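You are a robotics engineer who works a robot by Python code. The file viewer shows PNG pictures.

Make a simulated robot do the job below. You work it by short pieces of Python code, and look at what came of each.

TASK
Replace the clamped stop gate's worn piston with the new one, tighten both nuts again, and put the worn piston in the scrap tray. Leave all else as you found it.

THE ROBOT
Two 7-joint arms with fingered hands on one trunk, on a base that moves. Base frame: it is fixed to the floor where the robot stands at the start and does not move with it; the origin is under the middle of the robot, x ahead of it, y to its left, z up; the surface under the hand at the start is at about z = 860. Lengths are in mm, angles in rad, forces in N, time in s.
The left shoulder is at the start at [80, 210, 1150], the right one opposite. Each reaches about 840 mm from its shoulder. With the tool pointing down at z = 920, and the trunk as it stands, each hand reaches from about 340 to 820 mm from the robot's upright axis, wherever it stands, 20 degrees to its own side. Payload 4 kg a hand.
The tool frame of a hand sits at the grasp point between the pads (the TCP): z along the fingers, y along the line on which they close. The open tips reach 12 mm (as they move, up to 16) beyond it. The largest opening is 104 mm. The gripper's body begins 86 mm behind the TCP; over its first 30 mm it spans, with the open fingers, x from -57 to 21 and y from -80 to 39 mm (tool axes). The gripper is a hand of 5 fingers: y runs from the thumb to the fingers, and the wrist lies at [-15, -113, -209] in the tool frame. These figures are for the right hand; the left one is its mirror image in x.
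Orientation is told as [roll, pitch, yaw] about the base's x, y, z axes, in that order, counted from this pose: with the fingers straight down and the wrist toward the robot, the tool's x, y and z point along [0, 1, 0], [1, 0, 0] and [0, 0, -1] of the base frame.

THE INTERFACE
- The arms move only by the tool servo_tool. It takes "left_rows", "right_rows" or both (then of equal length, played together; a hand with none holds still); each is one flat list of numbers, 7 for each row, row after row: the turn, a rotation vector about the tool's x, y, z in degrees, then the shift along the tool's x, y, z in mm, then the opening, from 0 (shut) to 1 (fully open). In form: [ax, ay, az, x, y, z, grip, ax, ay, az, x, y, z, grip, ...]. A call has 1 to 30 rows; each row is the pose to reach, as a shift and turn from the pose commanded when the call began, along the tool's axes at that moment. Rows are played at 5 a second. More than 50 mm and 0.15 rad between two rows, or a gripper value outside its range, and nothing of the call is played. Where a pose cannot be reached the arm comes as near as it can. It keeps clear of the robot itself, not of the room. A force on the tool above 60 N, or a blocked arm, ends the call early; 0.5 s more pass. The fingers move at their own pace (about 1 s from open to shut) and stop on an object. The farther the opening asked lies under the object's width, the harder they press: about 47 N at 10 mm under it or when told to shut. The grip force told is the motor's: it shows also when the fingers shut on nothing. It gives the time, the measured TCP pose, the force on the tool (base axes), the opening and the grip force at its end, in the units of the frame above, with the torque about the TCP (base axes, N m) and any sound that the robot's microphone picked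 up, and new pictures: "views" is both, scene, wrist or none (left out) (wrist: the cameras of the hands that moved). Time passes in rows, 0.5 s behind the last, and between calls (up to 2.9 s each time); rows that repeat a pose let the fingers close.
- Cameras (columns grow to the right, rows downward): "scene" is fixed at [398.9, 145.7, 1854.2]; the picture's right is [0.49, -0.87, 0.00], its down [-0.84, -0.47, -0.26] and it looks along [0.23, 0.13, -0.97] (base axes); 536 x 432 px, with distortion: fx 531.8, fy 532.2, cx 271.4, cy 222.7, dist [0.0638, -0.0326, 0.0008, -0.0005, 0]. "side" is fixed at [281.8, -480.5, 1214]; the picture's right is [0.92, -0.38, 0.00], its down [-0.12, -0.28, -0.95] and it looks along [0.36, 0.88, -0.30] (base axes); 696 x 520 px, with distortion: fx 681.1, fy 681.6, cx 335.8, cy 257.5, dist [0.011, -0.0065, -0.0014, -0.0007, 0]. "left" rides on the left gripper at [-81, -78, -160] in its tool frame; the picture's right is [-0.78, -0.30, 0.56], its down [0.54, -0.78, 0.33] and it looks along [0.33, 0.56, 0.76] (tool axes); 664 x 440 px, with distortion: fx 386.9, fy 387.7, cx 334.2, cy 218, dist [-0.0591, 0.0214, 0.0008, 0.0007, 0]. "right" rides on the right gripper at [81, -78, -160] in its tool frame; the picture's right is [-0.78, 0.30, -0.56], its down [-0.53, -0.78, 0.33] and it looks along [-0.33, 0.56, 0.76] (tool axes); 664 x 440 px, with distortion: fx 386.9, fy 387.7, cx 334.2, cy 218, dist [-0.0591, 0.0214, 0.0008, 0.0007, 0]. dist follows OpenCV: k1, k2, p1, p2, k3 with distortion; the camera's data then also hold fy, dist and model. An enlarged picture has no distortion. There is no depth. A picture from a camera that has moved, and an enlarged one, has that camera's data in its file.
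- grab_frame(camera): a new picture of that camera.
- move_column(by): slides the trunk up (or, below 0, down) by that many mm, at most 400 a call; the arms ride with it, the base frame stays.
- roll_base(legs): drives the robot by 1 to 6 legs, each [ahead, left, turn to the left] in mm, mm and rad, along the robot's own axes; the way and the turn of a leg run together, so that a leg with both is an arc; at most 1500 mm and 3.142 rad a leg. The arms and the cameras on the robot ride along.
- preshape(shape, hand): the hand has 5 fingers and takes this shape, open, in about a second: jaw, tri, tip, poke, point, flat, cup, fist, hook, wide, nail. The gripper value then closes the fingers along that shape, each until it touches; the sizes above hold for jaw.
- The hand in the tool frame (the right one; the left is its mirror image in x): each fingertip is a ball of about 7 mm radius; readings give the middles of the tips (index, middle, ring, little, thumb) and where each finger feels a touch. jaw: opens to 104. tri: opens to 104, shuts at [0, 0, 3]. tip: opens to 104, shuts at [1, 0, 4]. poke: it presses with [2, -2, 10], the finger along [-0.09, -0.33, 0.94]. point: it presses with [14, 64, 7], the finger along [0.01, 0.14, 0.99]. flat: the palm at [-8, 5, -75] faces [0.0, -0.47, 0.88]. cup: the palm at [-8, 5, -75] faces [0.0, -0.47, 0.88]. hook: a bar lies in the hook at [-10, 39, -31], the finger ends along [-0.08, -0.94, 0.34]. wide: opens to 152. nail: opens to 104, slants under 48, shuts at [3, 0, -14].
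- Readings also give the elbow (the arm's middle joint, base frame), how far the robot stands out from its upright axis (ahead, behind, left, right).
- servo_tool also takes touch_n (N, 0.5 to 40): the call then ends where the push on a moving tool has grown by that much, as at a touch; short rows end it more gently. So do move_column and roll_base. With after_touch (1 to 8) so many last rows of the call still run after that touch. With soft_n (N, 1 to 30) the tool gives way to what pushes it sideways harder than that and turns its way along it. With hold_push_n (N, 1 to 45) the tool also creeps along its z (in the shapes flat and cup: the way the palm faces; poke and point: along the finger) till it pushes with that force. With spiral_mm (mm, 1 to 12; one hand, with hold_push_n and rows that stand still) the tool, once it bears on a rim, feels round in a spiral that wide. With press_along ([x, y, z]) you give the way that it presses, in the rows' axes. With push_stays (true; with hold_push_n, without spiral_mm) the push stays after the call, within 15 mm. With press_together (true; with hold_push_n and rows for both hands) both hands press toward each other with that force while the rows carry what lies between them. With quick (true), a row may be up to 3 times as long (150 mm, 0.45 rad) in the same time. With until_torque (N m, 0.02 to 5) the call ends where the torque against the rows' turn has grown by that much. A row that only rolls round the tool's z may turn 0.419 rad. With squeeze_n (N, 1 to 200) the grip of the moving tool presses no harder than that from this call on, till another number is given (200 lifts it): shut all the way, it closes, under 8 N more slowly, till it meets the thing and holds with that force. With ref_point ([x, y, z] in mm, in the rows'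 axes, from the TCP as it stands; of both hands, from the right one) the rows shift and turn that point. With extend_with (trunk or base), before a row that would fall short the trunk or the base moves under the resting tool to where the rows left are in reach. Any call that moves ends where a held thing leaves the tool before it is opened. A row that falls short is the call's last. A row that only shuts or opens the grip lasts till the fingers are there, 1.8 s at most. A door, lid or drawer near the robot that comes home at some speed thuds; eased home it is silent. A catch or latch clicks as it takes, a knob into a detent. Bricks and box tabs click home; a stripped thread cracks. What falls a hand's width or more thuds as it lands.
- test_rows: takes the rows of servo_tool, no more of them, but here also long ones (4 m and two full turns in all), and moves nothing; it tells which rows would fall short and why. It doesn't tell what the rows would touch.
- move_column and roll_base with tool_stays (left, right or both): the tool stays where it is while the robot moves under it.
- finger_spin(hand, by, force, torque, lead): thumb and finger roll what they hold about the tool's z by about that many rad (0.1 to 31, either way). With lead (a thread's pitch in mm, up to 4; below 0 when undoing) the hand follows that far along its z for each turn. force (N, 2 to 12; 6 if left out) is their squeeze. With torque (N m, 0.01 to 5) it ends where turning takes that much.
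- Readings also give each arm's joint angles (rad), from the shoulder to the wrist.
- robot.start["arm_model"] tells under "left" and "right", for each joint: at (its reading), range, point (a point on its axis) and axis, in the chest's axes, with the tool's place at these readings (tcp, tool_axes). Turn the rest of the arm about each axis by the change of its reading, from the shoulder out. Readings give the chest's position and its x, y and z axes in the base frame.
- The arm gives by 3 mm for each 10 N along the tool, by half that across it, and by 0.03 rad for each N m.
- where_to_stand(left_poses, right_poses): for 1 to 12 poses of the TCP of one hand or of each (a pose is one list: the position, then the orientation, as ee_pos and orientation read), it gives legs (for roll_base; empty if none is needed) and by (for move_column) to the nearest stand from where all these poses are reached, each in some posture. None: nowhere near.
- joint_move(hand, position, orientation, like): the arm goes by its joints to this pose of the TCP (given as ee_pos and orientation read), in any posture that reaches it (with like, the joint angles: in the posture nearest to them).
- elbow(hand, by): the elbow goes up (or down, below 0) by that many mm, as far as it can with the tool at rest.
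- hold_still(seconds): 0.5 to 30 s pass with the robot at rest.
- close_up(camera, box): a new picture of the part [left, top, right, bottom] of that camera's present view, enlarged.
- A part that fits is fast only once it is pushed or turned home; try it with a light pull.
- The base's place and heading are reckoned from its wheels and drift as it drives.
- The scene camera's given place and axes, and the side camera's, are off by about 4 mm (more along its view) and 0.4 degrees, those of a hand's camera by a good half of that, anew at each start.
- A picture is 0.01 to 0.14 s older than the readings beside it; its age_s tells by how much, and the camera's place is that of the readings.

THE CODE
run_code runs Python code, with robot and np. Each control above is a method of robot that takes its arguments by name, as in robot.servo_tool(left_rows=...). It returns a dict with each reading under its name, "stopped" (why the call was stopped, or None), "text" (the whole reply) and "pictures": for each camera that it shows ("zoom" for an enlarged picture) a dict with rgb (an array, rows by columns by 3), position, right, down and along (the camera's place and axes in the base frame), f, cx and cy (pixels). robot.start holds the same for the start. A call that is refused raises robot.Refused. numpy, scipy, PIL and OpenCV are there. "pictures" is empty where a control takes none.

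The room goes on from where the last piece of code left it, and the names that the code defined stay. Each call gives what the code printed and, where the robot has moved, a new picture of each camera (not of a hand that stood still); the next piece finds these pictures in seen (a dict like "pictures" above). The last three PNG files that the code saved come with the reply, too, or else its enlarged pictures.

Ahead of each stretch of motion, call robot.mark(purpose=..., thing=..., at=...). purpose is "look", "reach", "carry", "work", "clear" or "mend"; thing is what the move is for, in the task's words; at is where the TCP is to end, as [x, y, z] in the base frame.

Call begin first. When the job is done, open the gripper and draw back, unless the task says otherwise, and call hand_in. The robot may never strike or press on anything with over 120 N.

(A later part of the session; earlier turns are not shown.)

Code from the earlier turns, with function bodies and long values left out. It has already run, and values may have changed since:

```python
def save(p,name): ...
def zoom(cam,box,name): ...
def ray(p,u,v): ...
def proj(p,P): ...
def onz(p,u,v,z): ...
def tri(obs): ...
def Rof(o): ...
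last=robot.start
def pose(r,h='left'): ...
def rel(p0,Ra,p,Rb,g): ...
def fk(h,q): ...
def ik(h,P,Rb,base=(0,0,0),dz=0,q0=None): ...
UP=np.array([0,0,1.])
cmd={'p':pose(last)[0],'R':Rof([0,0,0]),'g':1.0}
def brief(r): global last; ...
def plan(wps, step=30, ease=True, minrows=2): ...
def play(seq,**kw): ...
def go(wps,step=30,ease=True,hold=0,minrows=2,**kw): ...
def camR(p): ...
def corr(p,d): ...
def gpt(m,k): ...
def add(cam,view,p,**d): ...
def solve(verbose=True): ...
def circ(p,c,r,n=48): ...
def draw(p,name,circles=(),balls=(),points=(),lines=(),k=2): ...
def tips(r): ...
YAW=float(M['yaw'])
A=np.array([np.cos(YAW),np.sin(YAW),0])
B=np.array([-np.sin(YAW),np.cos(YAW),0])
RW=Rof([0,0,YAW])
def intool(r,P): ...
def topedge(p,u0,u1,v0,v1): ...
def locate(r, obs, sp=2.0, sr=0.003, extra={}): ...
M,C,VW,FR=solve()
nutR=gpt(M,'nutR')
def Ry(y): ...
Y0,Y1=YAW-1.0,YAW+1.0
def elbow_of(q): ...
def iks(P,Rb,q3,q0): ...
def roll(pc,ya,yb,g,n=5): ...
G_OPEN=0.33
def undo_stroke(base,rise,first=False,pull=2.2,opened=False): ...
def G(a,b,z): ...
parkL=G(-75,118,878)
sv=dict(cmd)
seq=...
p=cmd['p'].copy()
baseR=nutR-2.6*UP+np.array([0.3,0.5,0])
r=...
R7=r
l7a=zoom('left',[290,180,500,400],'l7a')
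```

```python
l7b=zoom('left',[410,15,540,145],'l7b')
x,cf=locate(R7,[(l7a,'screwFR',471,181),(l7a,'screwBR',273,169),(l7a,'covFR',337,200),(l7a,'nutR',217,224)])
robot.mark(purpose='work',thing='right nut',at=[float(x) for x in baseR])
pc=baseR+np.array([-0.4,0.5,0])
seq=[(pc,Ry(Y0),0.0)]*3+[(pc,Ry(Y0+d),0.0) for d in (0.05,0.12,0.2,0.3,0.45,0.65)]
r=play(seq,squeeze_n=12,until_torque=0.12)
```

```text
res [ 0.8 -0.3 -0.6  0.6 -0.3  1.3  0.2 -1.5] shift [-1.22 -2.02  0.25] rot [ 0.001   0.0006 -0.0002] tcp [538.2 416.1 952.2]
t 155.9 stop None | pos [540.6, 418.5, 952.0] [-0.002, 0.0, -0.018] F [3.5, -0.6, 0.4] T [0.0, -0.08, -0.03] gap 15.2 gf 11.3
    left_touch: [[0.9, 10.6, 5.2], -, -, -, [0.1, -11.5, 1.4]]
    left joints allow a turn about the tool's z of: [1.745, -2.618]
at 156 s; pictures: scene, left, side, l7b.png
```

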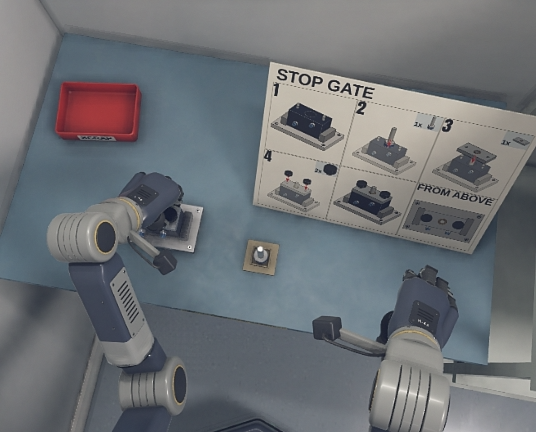

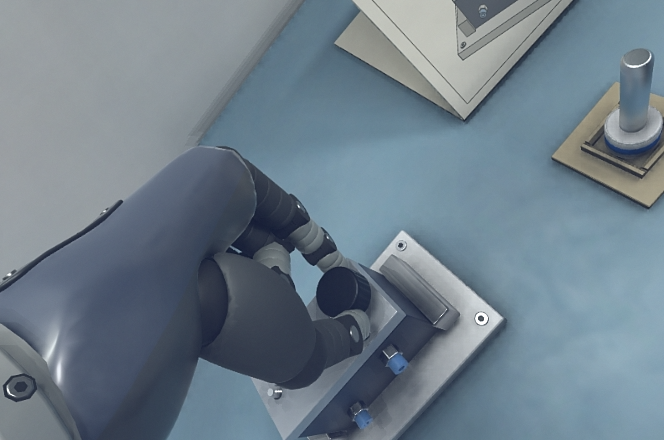

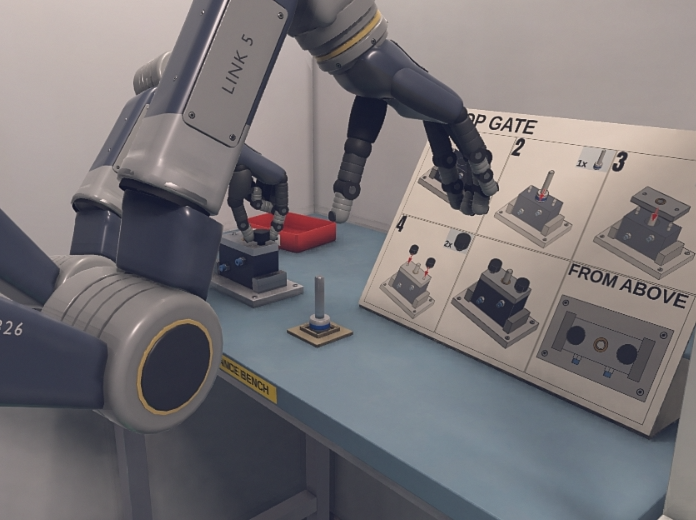

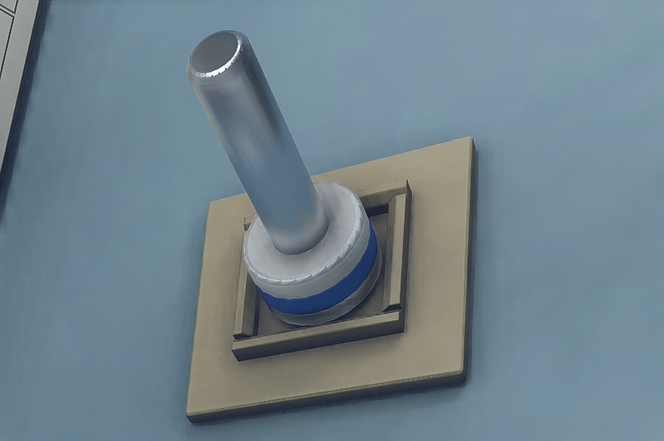

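```python
baseR=pc+np.array([1.2,0.8,0]); pc=baseR.copy()
seq=[(pc,Ry(Y0+0.78),0.0)]+roll(pc,Y0+0.78,Y1,0.0,3)
def stroke_rows(pc,ya,yb):
    # open, swing back to ya, shut, turn to yb
    return [(pc,Ry(yb),G_OPEN)]*2+roll(pc,yb,ya,G_OPEN,5)+[(pc,Ry(ya),0.0)]*1+roll(pc,ya,yb,0.0,5)
n=1
seq+=stroke_rows(baseR+UP*0.32*n,Y0,Y1); n+=1
seq+=stroke_rows(baseR+UP*0.32*n,Y0,Y1); n+=1
r=play(seq,squeeze_n=8)
s9=zoom('side',[235,210,290,255],'s9')
```

```text
t 166.2 stop None | pos [538.5, 420.9, 952.0] [-0.001, -0.005, 1.336] F [-1.1, -0.7, -0.2] T [-0.01, 0.02, -0.01] gap 20.9 gf 8.1
    left_touch: [[-2.0, 10.8, 3.4], -, -, -, [0.6, -12.2, 2.0]]
    left joints allow a turn about the tool's z of: [2.967, -1.396]
at 166 s; pictures: scene, left, side, s9.png
```

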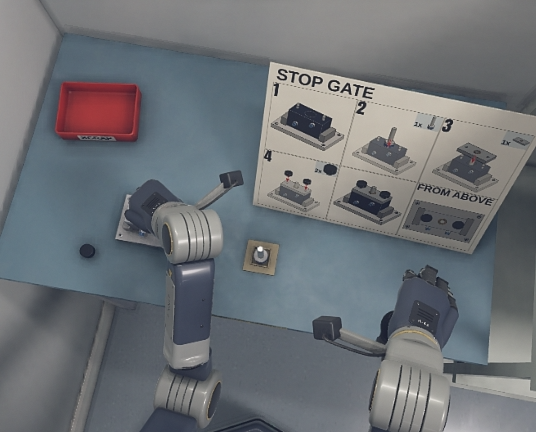

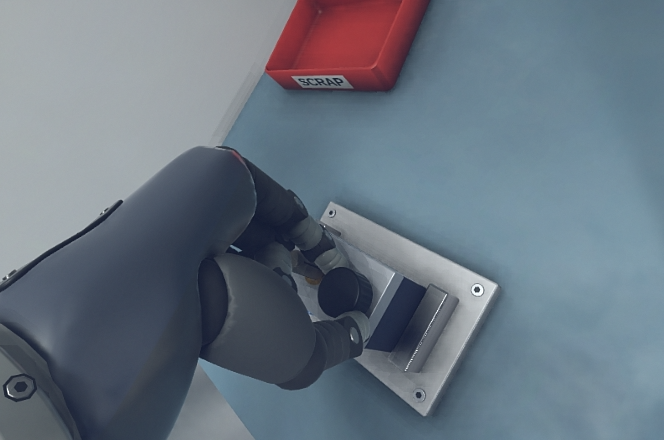

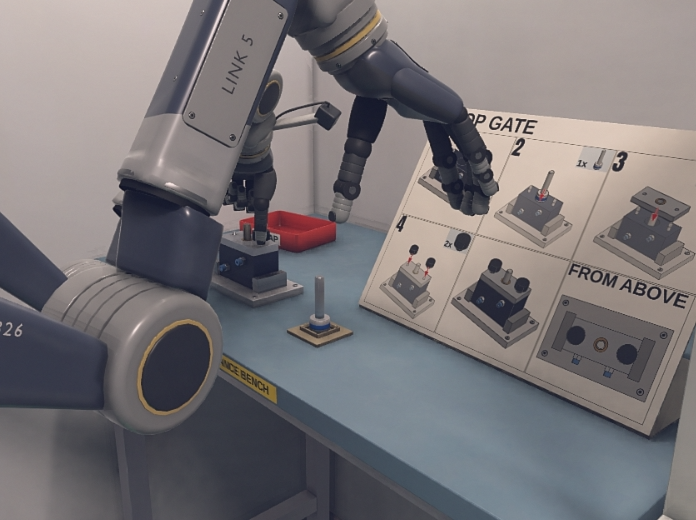

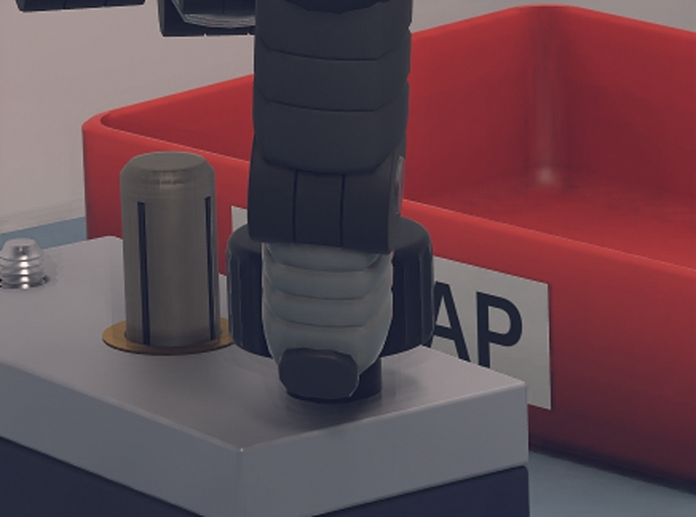

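```python
def rise_ov(p,c0,rise,name):
    q=corr(p,C['side']); draw(q,name,circles=[(c0+UP*rise,12.5),(c0+UP*(rise-12.8),12.5),(c0+UP*(rise-19.7),6)])
for k in range(3):
    seq=stroke_rows(baseR+UP*0.32*n,Y0,Y1)+stroke_rows(baseR+UP*0.32*(n+1),Y0,Y1); n+=2
    r=play(seq,squeeze_n=8)
    if r['stopped']: break
s10=zoom('side',[235,210,290,255],'s10'); rise_ov(s9,nutR,0.96,'ov'); rise_ov(s10,nutR,0.318*n,'ov2'); print(n)
```

```text
t 175.9 stop None | pos [539.3, 418.7, 952.9] [-0.002, -0.007, 1.331] F [-1.0, 0.0, 0.4] T [-0.01, -0.01, -0.02] gap 21.3 gf 8.0
    left_touch: [[-0.1, 12.2, 3.0], -, -, -, [-0.7, -12.3, 1.7]]
    left joints allow a turn about the tool's z of: [2.967, -1.396]
t 185.6 stop None | pos [537.5, 420.8, 953.3] [-0.004, -0.006, 1.332] F [-3.1, 0.3, 0.7] T [0.04, 0.03, -0.03] gap 20.1 gf 7.7
    left_touch: [[-1.4, 11.0, 3.3], -, -, -, [0.5, -12.9, 3.3]]
    left joints allow a turn about the tool's z of: [2.967, -1.396]
t 195.1 stop None | pos [538.4, 419.5, 955.0] [-0.004, 0.001, 1.331] F [-1.8, -0.4, 0.1] T [-0.01, -0.02, -0.03] gap 18.1 gf 8.7
    left_touch: [[-0.4, 11.0, 3.8], -, -, -, [1.8, -14.1, 1.5]]
    left joints allow a turn about the tool's z of: [2.967, -1.396]
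9
at 195 s; pictures: scene, side, s10.png, ov.png, ov2.png
```

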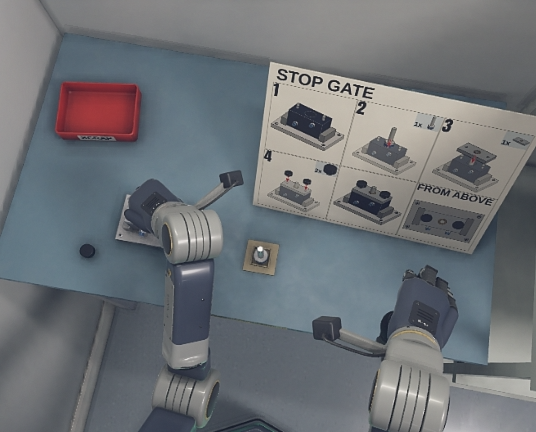

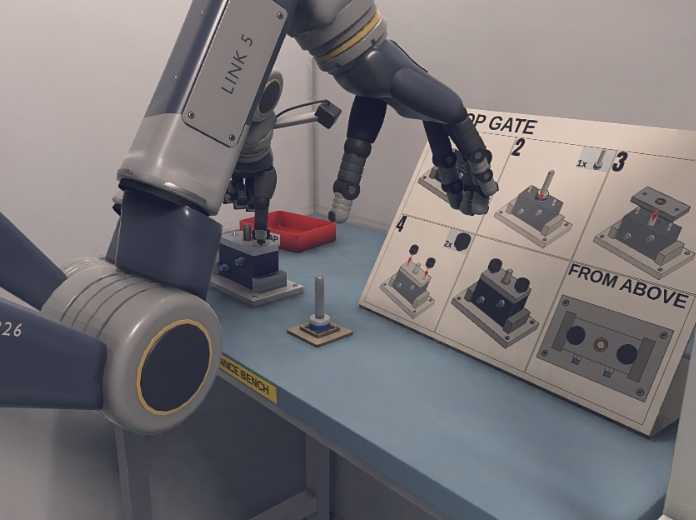

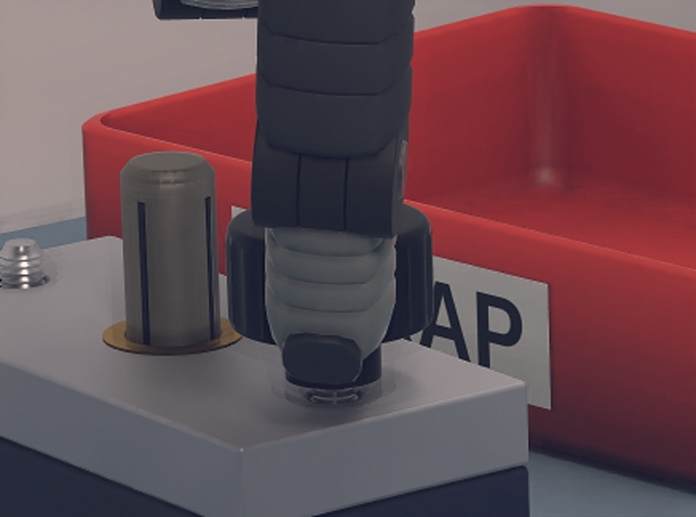

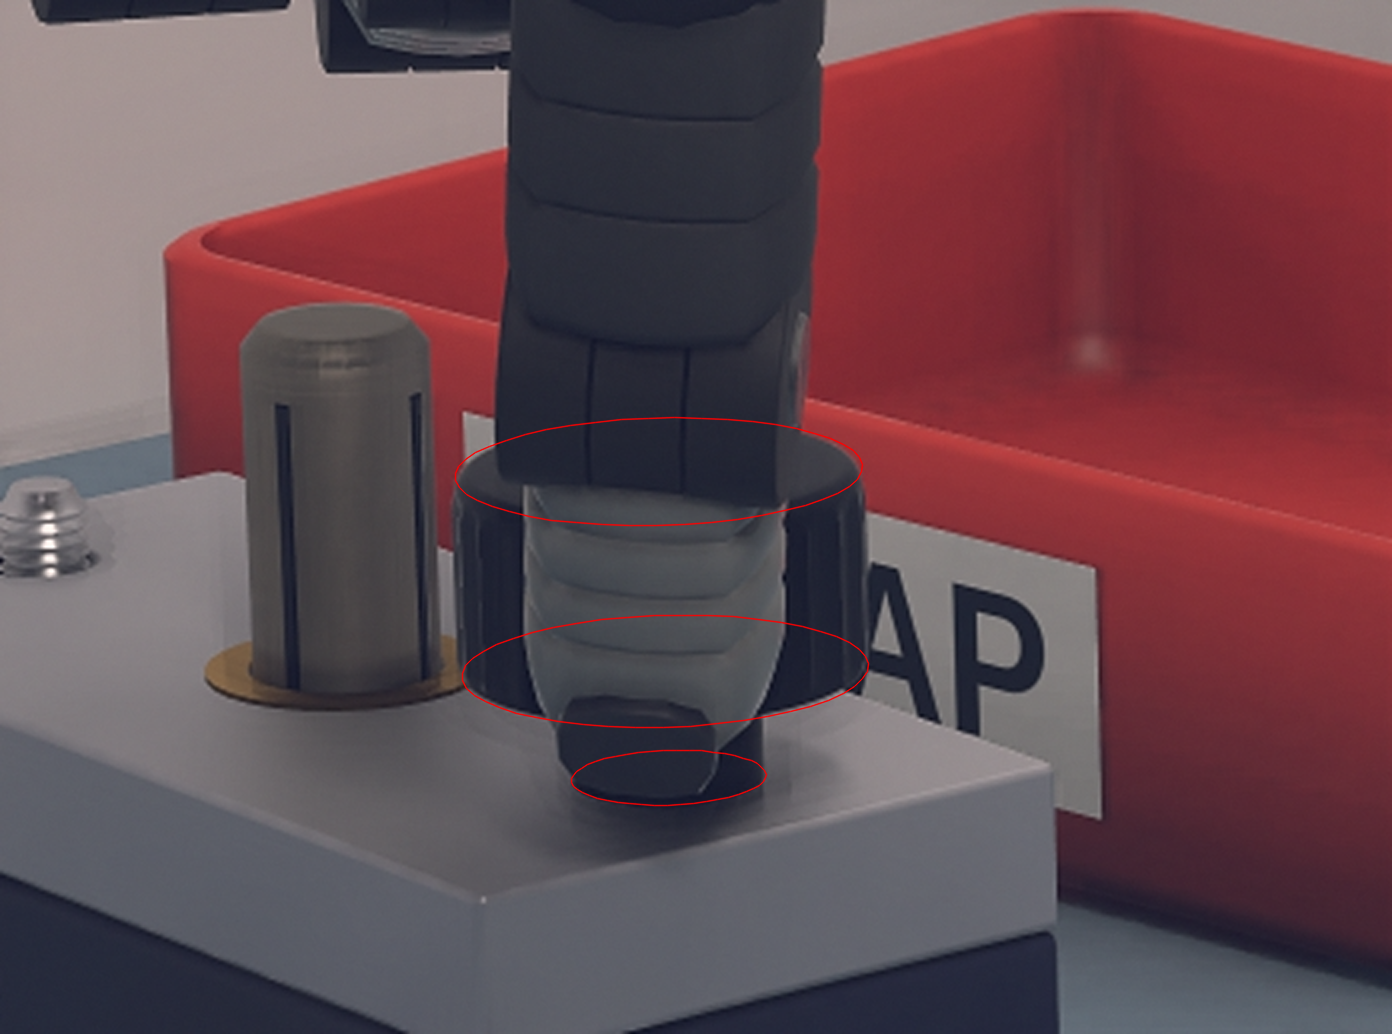

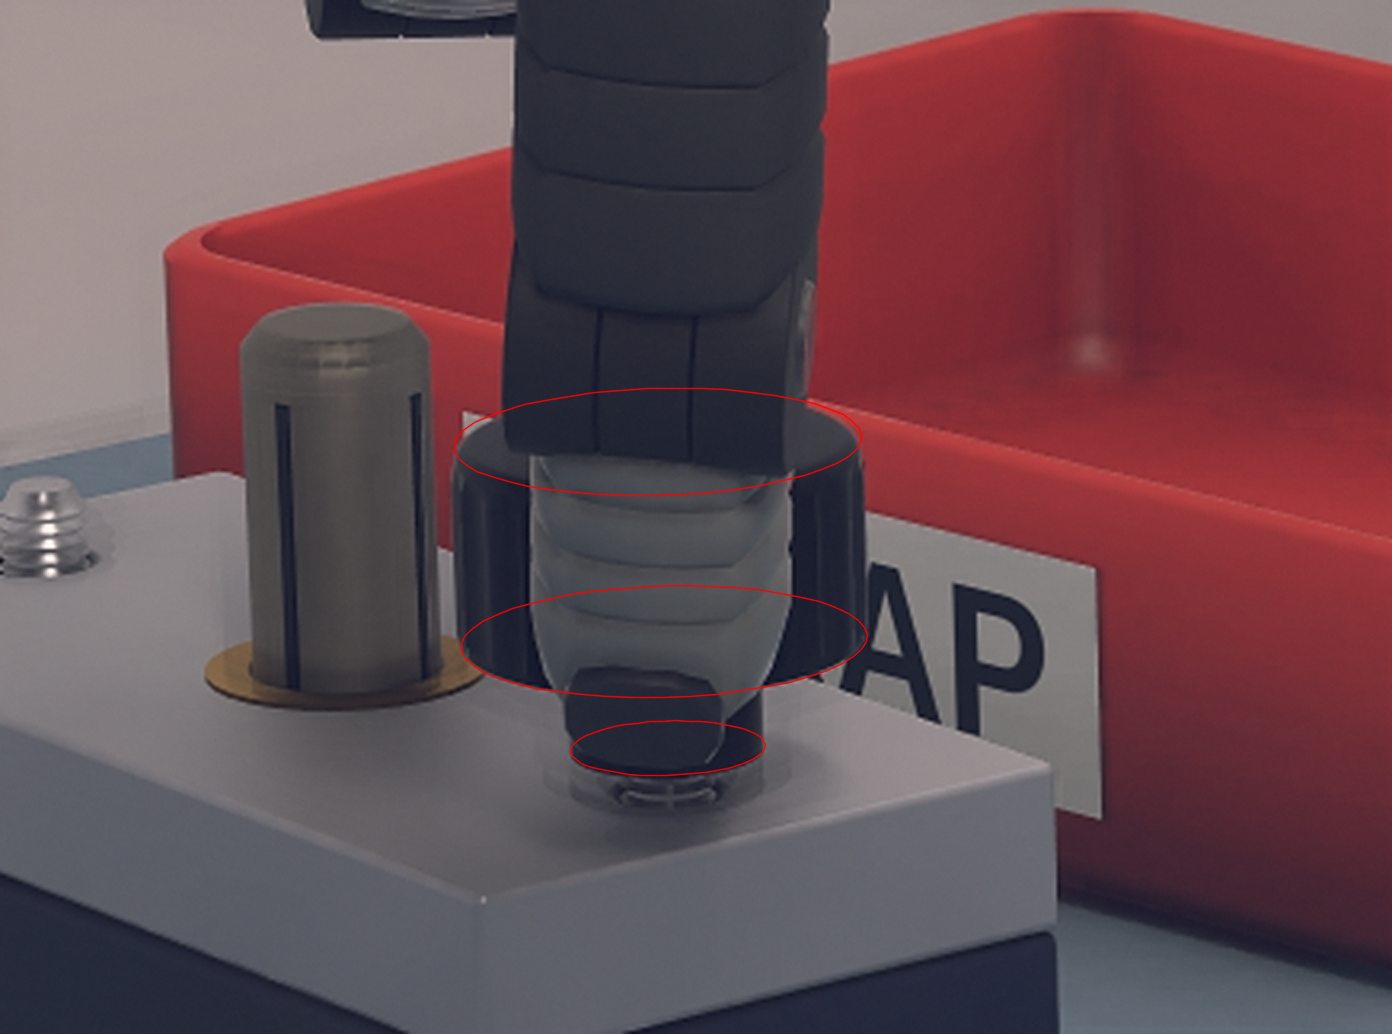

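```python
baseR=baseR+np.array([-0.7,0,0])
for k in range(5):
    seq=[]
    if k==0:
        seq+=stroke_rows(baseR+UP*0.32*n,Y0,Y1); n+=1
    pc=baseR+UP*0.32*n
    seq+=stroke_rows(pc,Y0,Y1)+[(pc+UP*2.2,Ry(Y1),0.0)]*3; n+=1
    r=play(seq,squeeze_n=8); print(n)
    if r['stopped'] or r['left_mean force'][2]>-1.2: break
s11=zoom('side',[235,210,290,255],'s11'); zoom('left',[290,230,430,360],'l8a'); print(cmd['p'])
```

```text
t 205.0 stop None | pos [538.8, 420.0, 955.2] [0.001, -0.002, 1.33] F [-1.8, 1.0, -4.5] T [0.06, 0.01, 0.01] gap 15.7 gf 7.9
    left_mean force: [-1.14, 0.0, -3.06]
    left_touch: [[-1.5, 11.9, 4.1], -, -, -, [1.0, -13.3, 0.6]]
    right_mean force: [0.17, -0.26, 0.29]
    left joints allow a turn about the tool's z of: [2.967, -1.396]
11
t 209.5 stop None | pos [537.8, 420.5, 957.2] [0.004, 0.001, 1.333] F [-0.8, -1.7, -1.4] T [0.0, 0.03, -0.01] gap 19.0 gf 3.4
    left_mean force: [-0.98, -1.02, -1.44]
    left_touch: [[-0.1, 11.0, 3.8], -, -, -, [0.0, -12.3, 2.7]]
    right_mean force: [-0.13, -0.07, 0.18]
    left joints allow a turn about the tool's z of: [2.967, -1.396]
12
t 213.8 stop None | pos [537.7, 420.0, 957.3] [0.003, 0.003, 1.328] F [-0.9, 0.0, -2.9] T [-0.01, -0.01, -0.01] gap 20.9 gf 8.0
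    left_mean force: [-0.62, -0.92, -2.64]
    left_touch: [[0.9, 12.0, 3.8], -, -, -, [-1.3, -11.4, 0.8]]
    right_mean force: [-0.22, -0.05, -0.48]
    left joints allow a turn about the tool's z of: [2.967, -1.396]
13
t 218.2 stop None | pos [538.5, 420.7, 957.3] [0.001, 0.003, 1.326] F [-0.1, 0.2, 0.1] T [-0.02, 0.0, 0.01] gap 19.2 gf 7.9
    left_mean force: [-0.34, 0.05, -0.1]
    left_touch: [[-1.4, 10.3, 4.1], -, -, -, [0.2, -13.3, 1.5]]
    right_mean force: [0.35, -0.22, -0.63]
    left joints allow a turn about the tool's z of: [2.967, -1.396]
14
[539.01023901 420.64500201 958.91484052]
at 218 s; pictures: scene, side, s11.png, l8a.png
```

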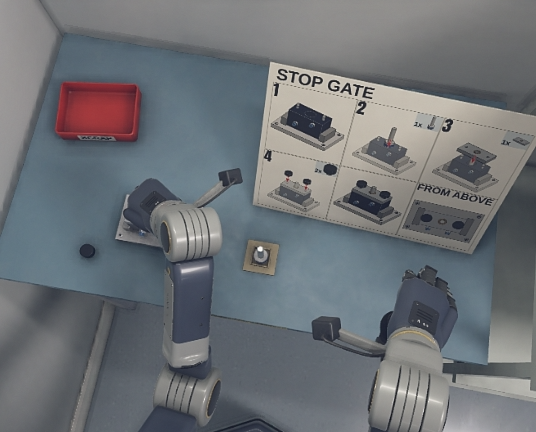

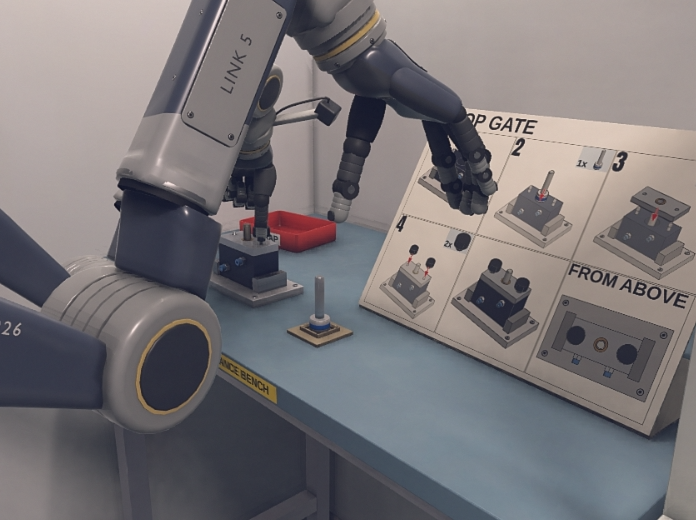

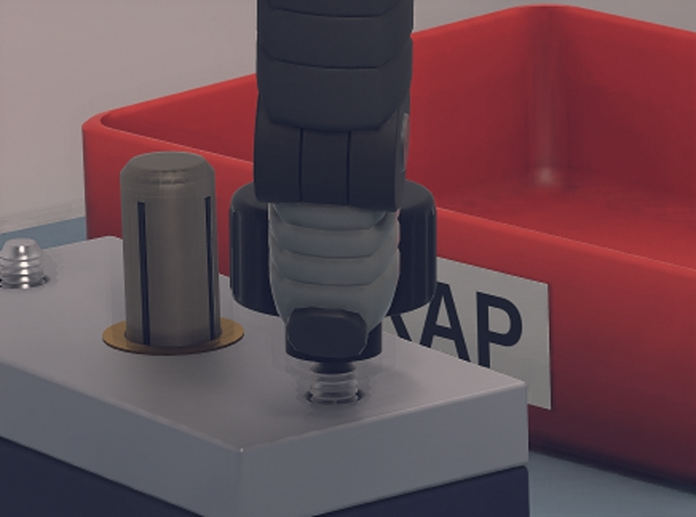

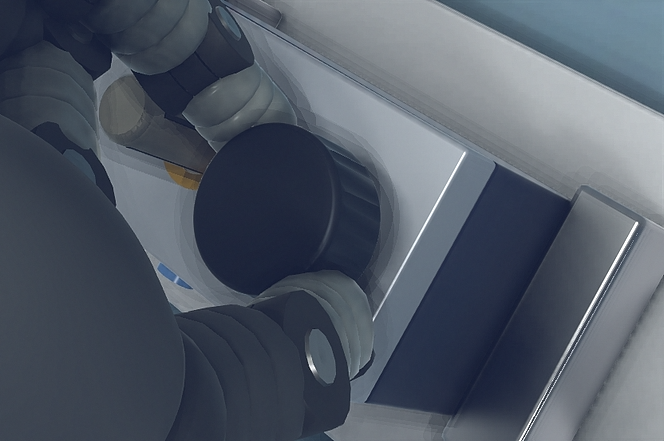

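```python
R8=last; offR_cmd=cmd['p'].copy()
parkR=G(-70,-112,878)
robot.mark(purpose='carry',thing='right nut',at=[float(x) for x in parkR])
p=cmd['p'].copy()
seq=[(p+UP*3,Ry(Y1),0),(p+UP*9,Ry(Y1),0)]
sv=dict(cmd); cmd['p']=p+UP*9
seq+=plan([(p+UP*17-B*10-A*6,Ry(Y1-.1),0),(G(-50,-92,955),Ry(0.7),0),(parkR+UP*30,Ry(YAW+.05),0),(parkR+UP*7,RW,0)],step=22)
cmd.update(sv)
r=play(seq)
p=cmd['p'].copy()
if 'left_touch' in r:
    r=play([(p-UP*d,RW,0) for d in (2,3.5,5,6.2,7.4,8.6,9.8,11)],touch_n=2.0)
zoom('left',[290,230,430,360],'l8b'); zoom('side',[215,290,295,355],'s12')
```

```text
t 222.3 stop None | pos [497.0, 320.9, 883.0] [-0.002, 0.005, 0.326] F [-0.7, 0.0, 0.2] T [0.0, 0.0, -0.03] gap 18.8 gf 7.6
    left_touch: [[0.0, 10.4, 4.5], -, -, -, [-0.2, -13.3, 1.7]]
    left joints allow a turn about the tool's z of: [3.491, -3.316]
t 224.4 stop stopped in row 8 (left hand): the force on the tool changed by as much as was asked; the commanded pose now lies on the row's line, as far along as the tool got | pos [497.4, 321.4, 875.6] [-0.001, 0.004, 0.329] F [0.3, 0.1, -0.5] T [0.03, -0.01, -0.04] gap 19.3 gf 8.1
    left_touch: [[0.4, 10.4, 4.0], -, -, -, [0.3, -12.9, 2.0]]
    left joints allow a turn about the tool's z of: [3.491, -3.316]
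    stopped in row 8 (left hand): the force on the tool changed by as much as was asked; the commanded pose now lies on the row's line, as far along as the tool got
at 224 s; pictures: scene, left, side, l8b.png, s12.png
```

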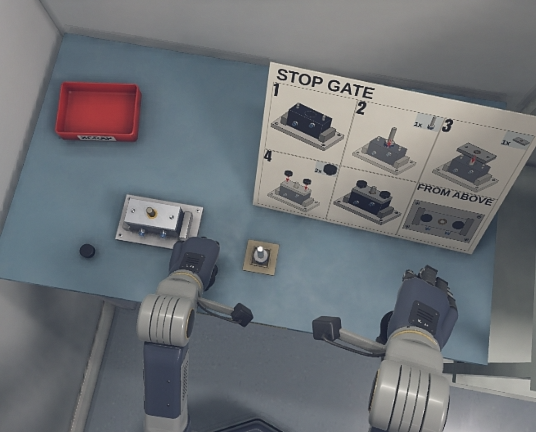

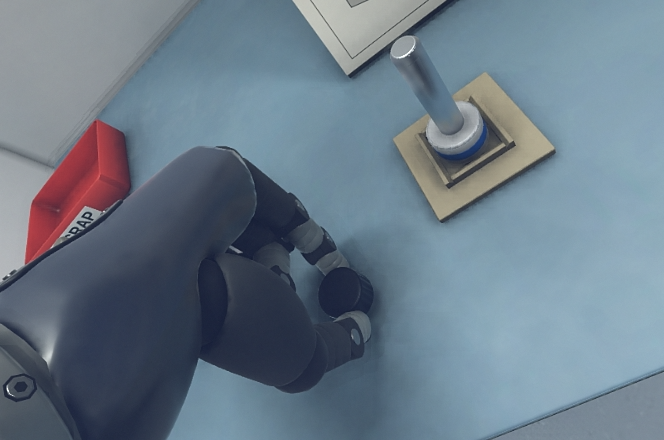

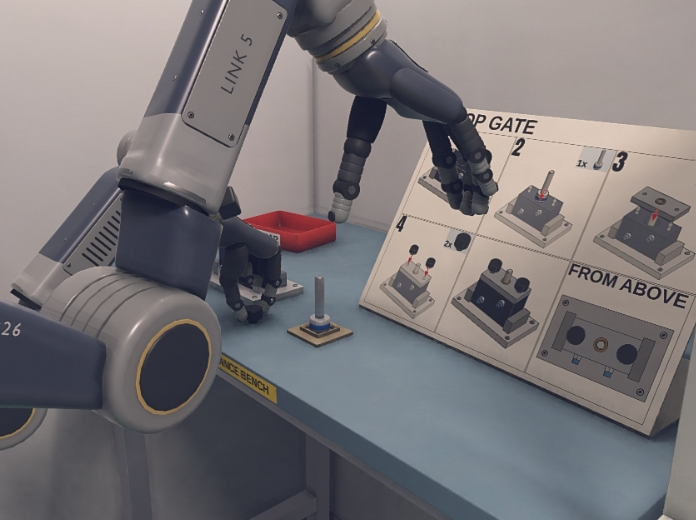

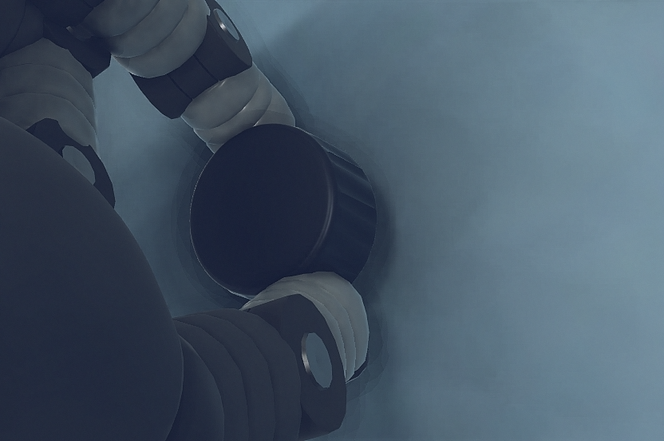

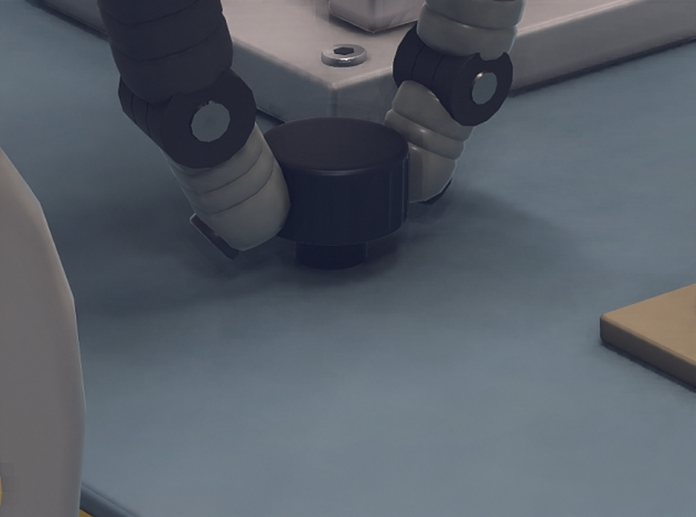

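```python
R9=last; l9=zoom('left',[375,25,570,230],'l9')
cmd['p']=np.array([p[0],p[1],876.6]); parkR_cmd=cmd['p'].copy(); p=cmd['p'].copy()
robot.mark(purpose='clear',thing='right nut',at=[float(x) for x in p+UP*100])
seq=[(p,RW,0.36),(p+UP*4,RW,0.38)]
sv=dict(cmd); cmd['p']=p+UP*4; cmd['g']=.38
seq+=plan([(p+UP*50,RW,0.45),(G(-45,-75,975),RW,0.6),(G(0,0,985),RW,0.68)],step=26); cmd.update(sv)
r=play(seq)
robot.mark(purpose='reach',thing='cover plate',at=[float(x) for x in G(0,0,935)])
r=robot.preshape(shape='tri',hand='left'); brief(r); print(r['left_fingertips']); cmd['g']=1.0
R10=r; l10=zoom('left',[300,190,560,400],'l10')
```

```text
t 228.2 stop None | pos [528.3, 451.6, 983.8] [-0.003, 0.005, 0.329] F [0.0, 0.6, 0.2] T [-0.01, 0.02, -0.03] gap 72.7 gf 0.1
    left joints allow a turn about the tool's z of: [1.92, -2.269]
t 229.1 stop None | pos [528.1, 452.8, 984.1] [-0.001, 0.004, 0.329] F [0.5, -0.3, 0.4] T [0.0, -0.01, -0.05] gap 102.0 gf 0.1
[[-7.9, 59.0, 2.9], [9.2, 55.4, 4.5], [24.5, -6.7, -55.9], [36.3, -8.2, -62.1], [0.1, -58.7, 2.0]]
at 229 s; pictures: scene, left, side, l9.png, l10.png
```

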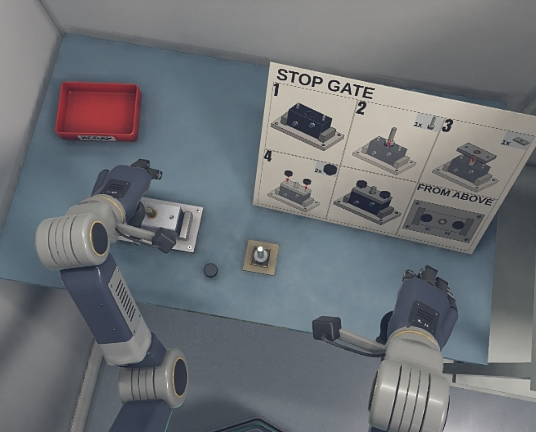

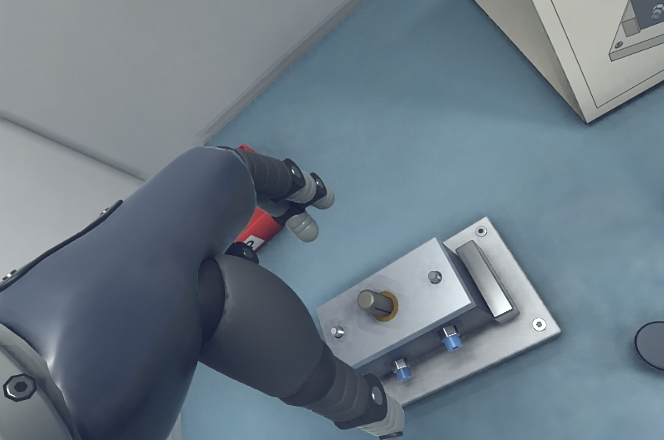

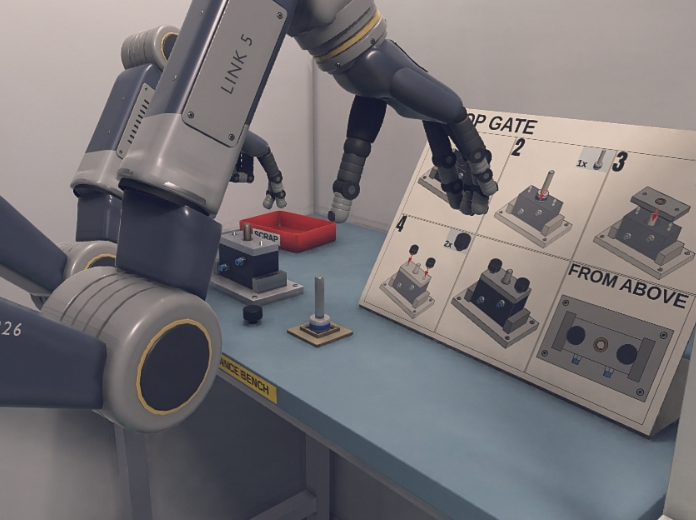

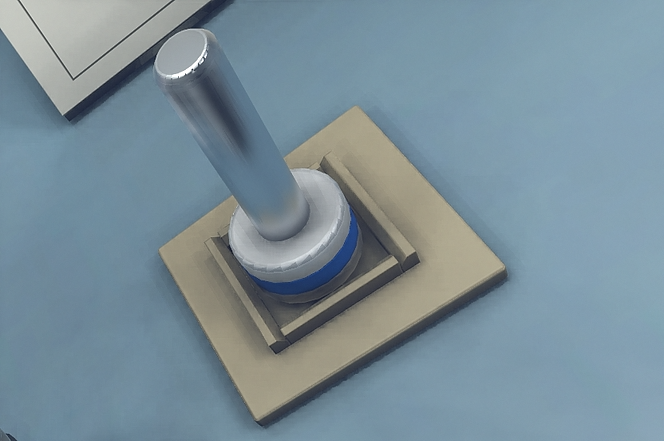

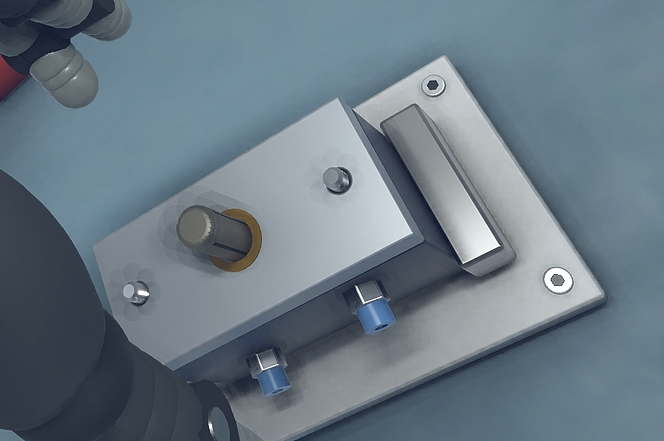

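```python
x,cf=locate(R10,[(l10,'screwFR',558,280),(l10,'screwBR',433,85),(l10,'covFR',413,232),(l10,'covBR',337,98),(l10,'covBL',92,246),(l10,'rod',195,226),(l10,'bush',235,241)])
true=pose(R10)[0]+x[:3]; err=true-cmd['p']; print('true-cmd',err)
tgt=G(0,0,935.2)-err*np.array([1,1,.7])
r=go([(tgt+UP*20,RW,0.62),(tgt,RW,0.56)],step=13); print(r['left_fingertips']); R11=r
l11=zoom('left',[280,190,540,400],'l11'); s13=zoom('side',[205,205,295,275],'s13')
```

```text
res [ 0.  -0.2 -0.1  0.4  0.1  1.   0.7 -0.4  0.6 -0.5 -0.4  0.4 -0.9 -0.8] shift [-0.21 -1.14 -0.4 ] rot [-0.      0.0003 -0.0025] tcp [527.9 451.7 983.7]
true-cmd [ 0.54136946 -0.4164889  -1.29627813]
t 230.8 stop None | pos [527.1, 450.6, 934.0] [-0.001, 0.004, 0.329] F [0.4, 0.2, -0.2] T [-0.01, -0.03, 0.0] gap 56.3 gf 0.0
    left joints allow a turn about the tool's z of: [1.92, -2.443]
[[-8.2, 37.4, 4.1], [10.0, 33.9, 3.9], [24.5, -6.7, -55.9], [36.3, -8.2, -62.1], [-0.3, -34.7, 2.4]]
at 231 s; pictures: scene, left, side, l11.png, s13.png
```

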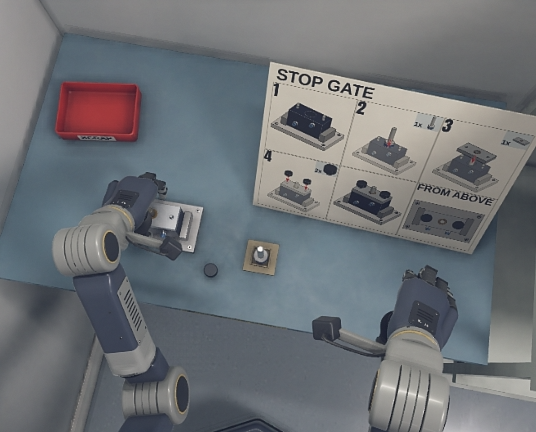

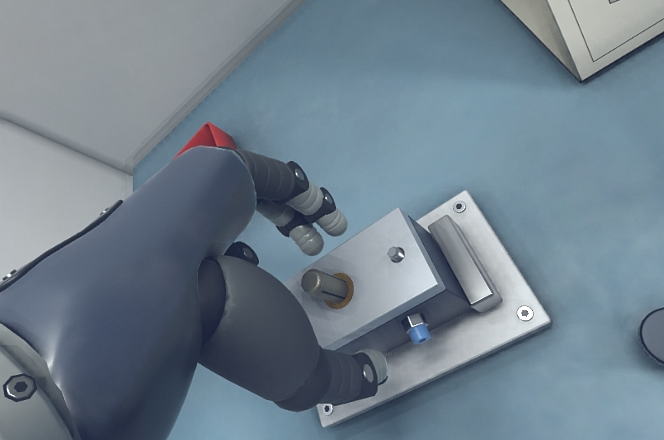

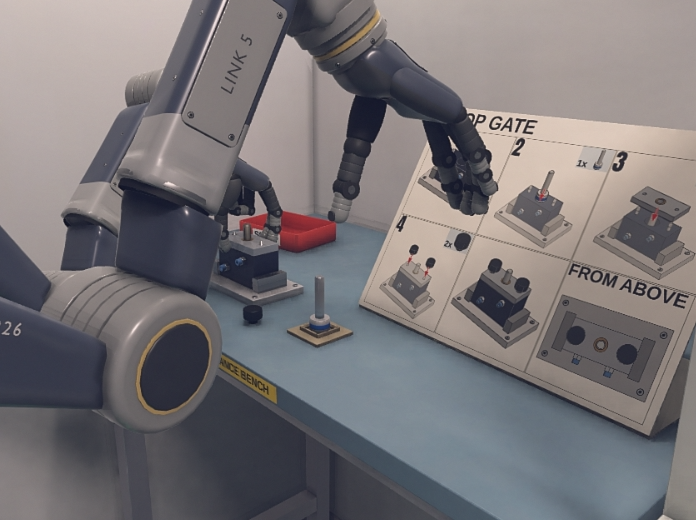

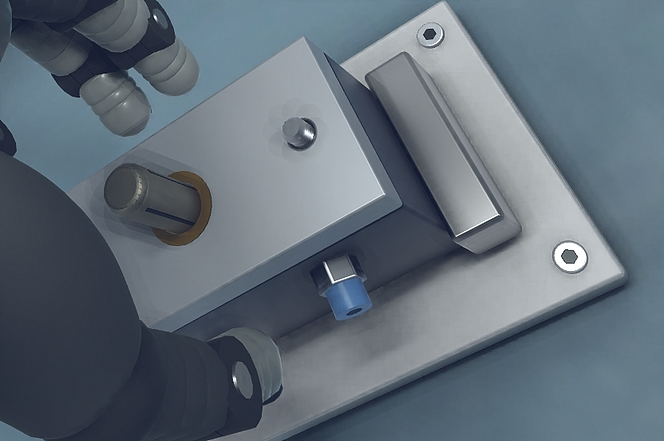

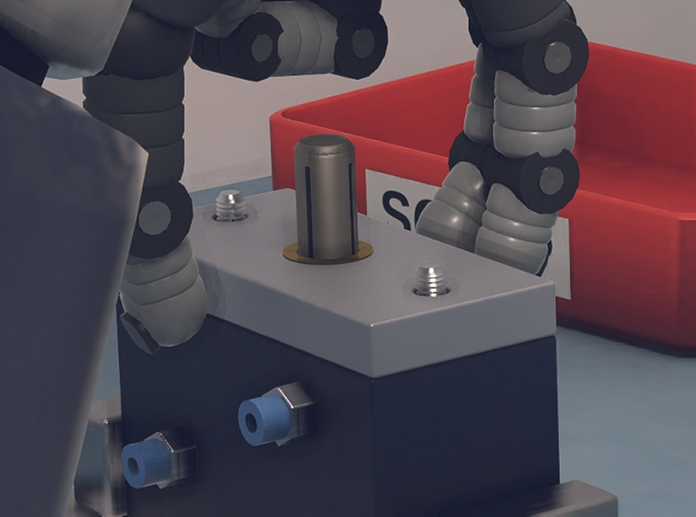

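```python
x,cf=locate(R11,[(l11,'screwFR',569,256),(l11,'screwBR',430,34),(l11,'covFR',386,194),(l11,'covBR',304,37),(l11,'rod',124,186),(l11,'bush',180,208)])
true=pose(R11)[0]+x[:3]; d=G(0,0,935.0)-true; print('to go',d, d@A,d@B)
p=cmd['p']+d
r=play([(p,RW,0.47),(p,RW,0.0),(p,RW,0.0),(p,RW,0.0)],squeeze_n=14); print(r['left_fingertips']); R12=r; cov_cmd=p.copy()
l12=zoom('left',[280,190,540,400],'l12'); s14=zoom('side',[205,205,295,275],'s14')
```

```text
res [ 0.1  0.1 -0.   0.6 -0.5 -0.   0.2 -0.9 -0.4  1.1  0.8 -0.7] shift [-1.14 -0.4   0.07] rot [-0.0005  0.0003 -0.0002] tcp [526.  450.2 934.1]
to go [1.38899853 1.88269037 0.92554414] 1.9206052749168396 1.3360820783631207
t 232.5 stop None | pos [528.4, 454.4, 934.3] [-0.001, 0.002, 0.329] F [1.0, -0.1, 1.1] T [-0.01, -0.02, 0.01] gap 38.0 gf 14.1
    left_mean force: [0.42, 0.19, 0.06]
    left_touch: [[-9.3, 20.6, 4.2], [8.9, 20.9, 4.1], -, -, [-0.1, -22.9, 3.4]]
    right_mean force: [-0.03, -0.03, 0.04]
    left joints allow a turn about the tool's z of: [1.92, -2.443]
[[-8.7, 25.7, 4.9], [9.4, 25.6, 4.4], [24.8, -7.0, -60.7], [36.6, -8.7, -67.8], [0.0, -27.7, 3.8]]
at 232 s; pictures: scene, left, side, l12.png, s14.png
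```

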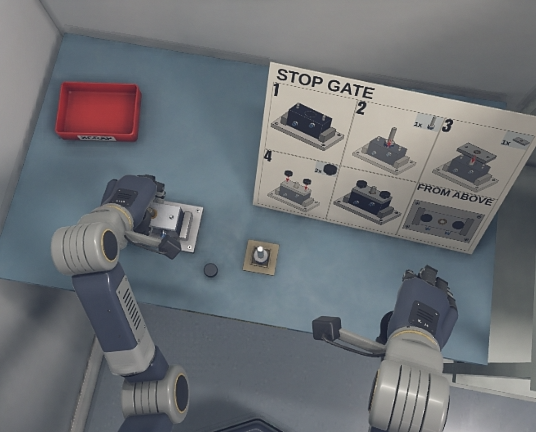

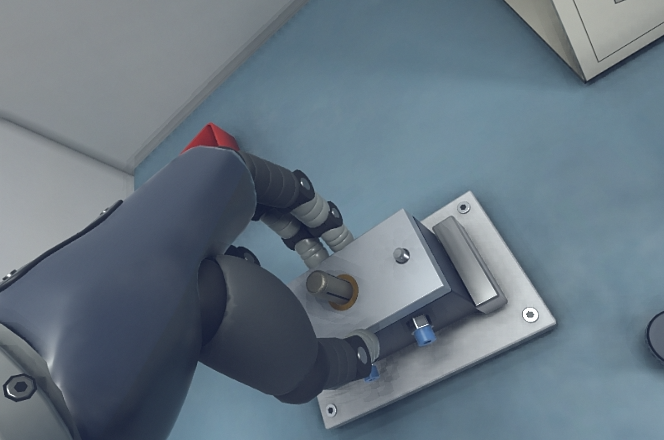

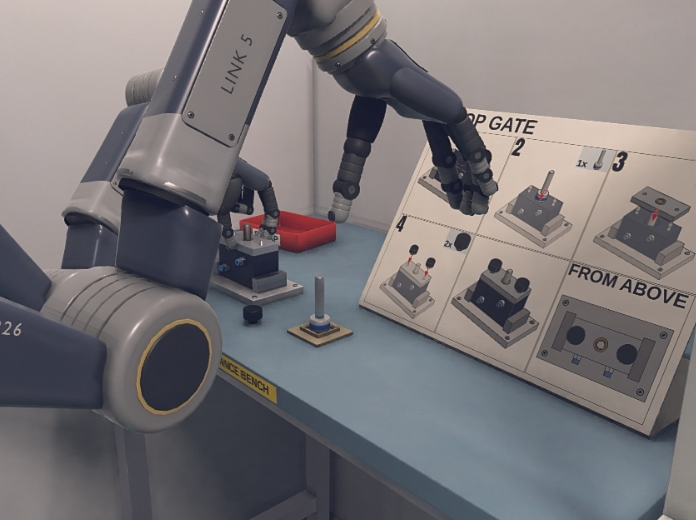

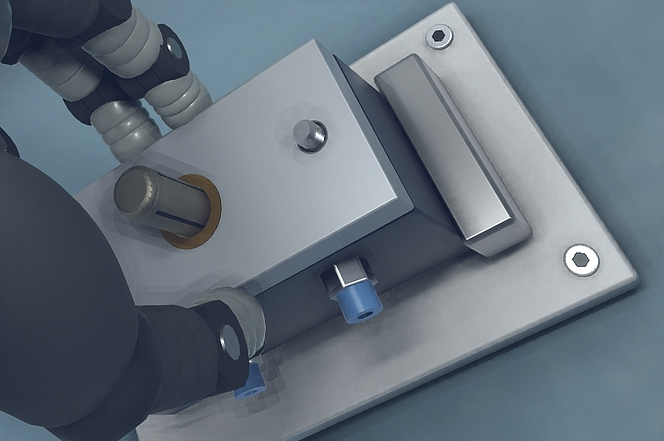

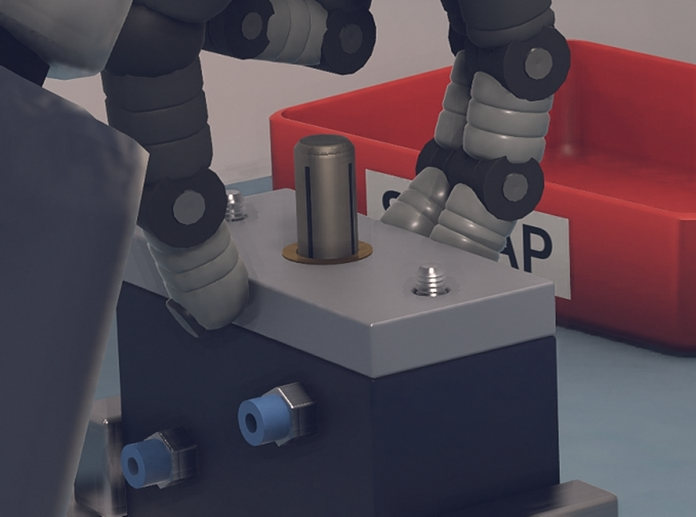

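```python
parkC=G(15,150,870)
robot.mark(purpose='carry',thing='cover plate',at=[float(x) for x in parkC])
p=cmd['p'].copy()
r=play([(p+UP*d,RW,0) for d in (2,5,9,14,19,24,29,34,39,44,48)],touch_n=10); print(r['left_fingertips']); R13=r
l13=zoom('left',[280,190,540,400],'l13'); s15=zoom('side',[205,175,305,275],'s15')
```

```text
t 235.2 stop None | pos [528.3, 454.1, 985.5] [-0.001, 0.004, 0.329] F [-0.1, 0.3, -2.2] T [-0.01, 0.02, -0.01] gap 37.4 gf 13.6
    left_touch: [[-8.4, 21.3, 4.0], [8.9, 21.1, 4.7], -, -, [-0.6, -22.6, 2.7]]
    left joints allow a turn about the tool's z of: [1.745, -2.269]
[[-7.5, 25.6, 3.8], [8.5, 25.0, 3.6], [25.4, -3.8, -65.6], [37.5, -5.7, -69.5], [0.0, -27.7, 3.8]]
at 235 s; pictures: scene, left, side, l13.png, s15.png
```

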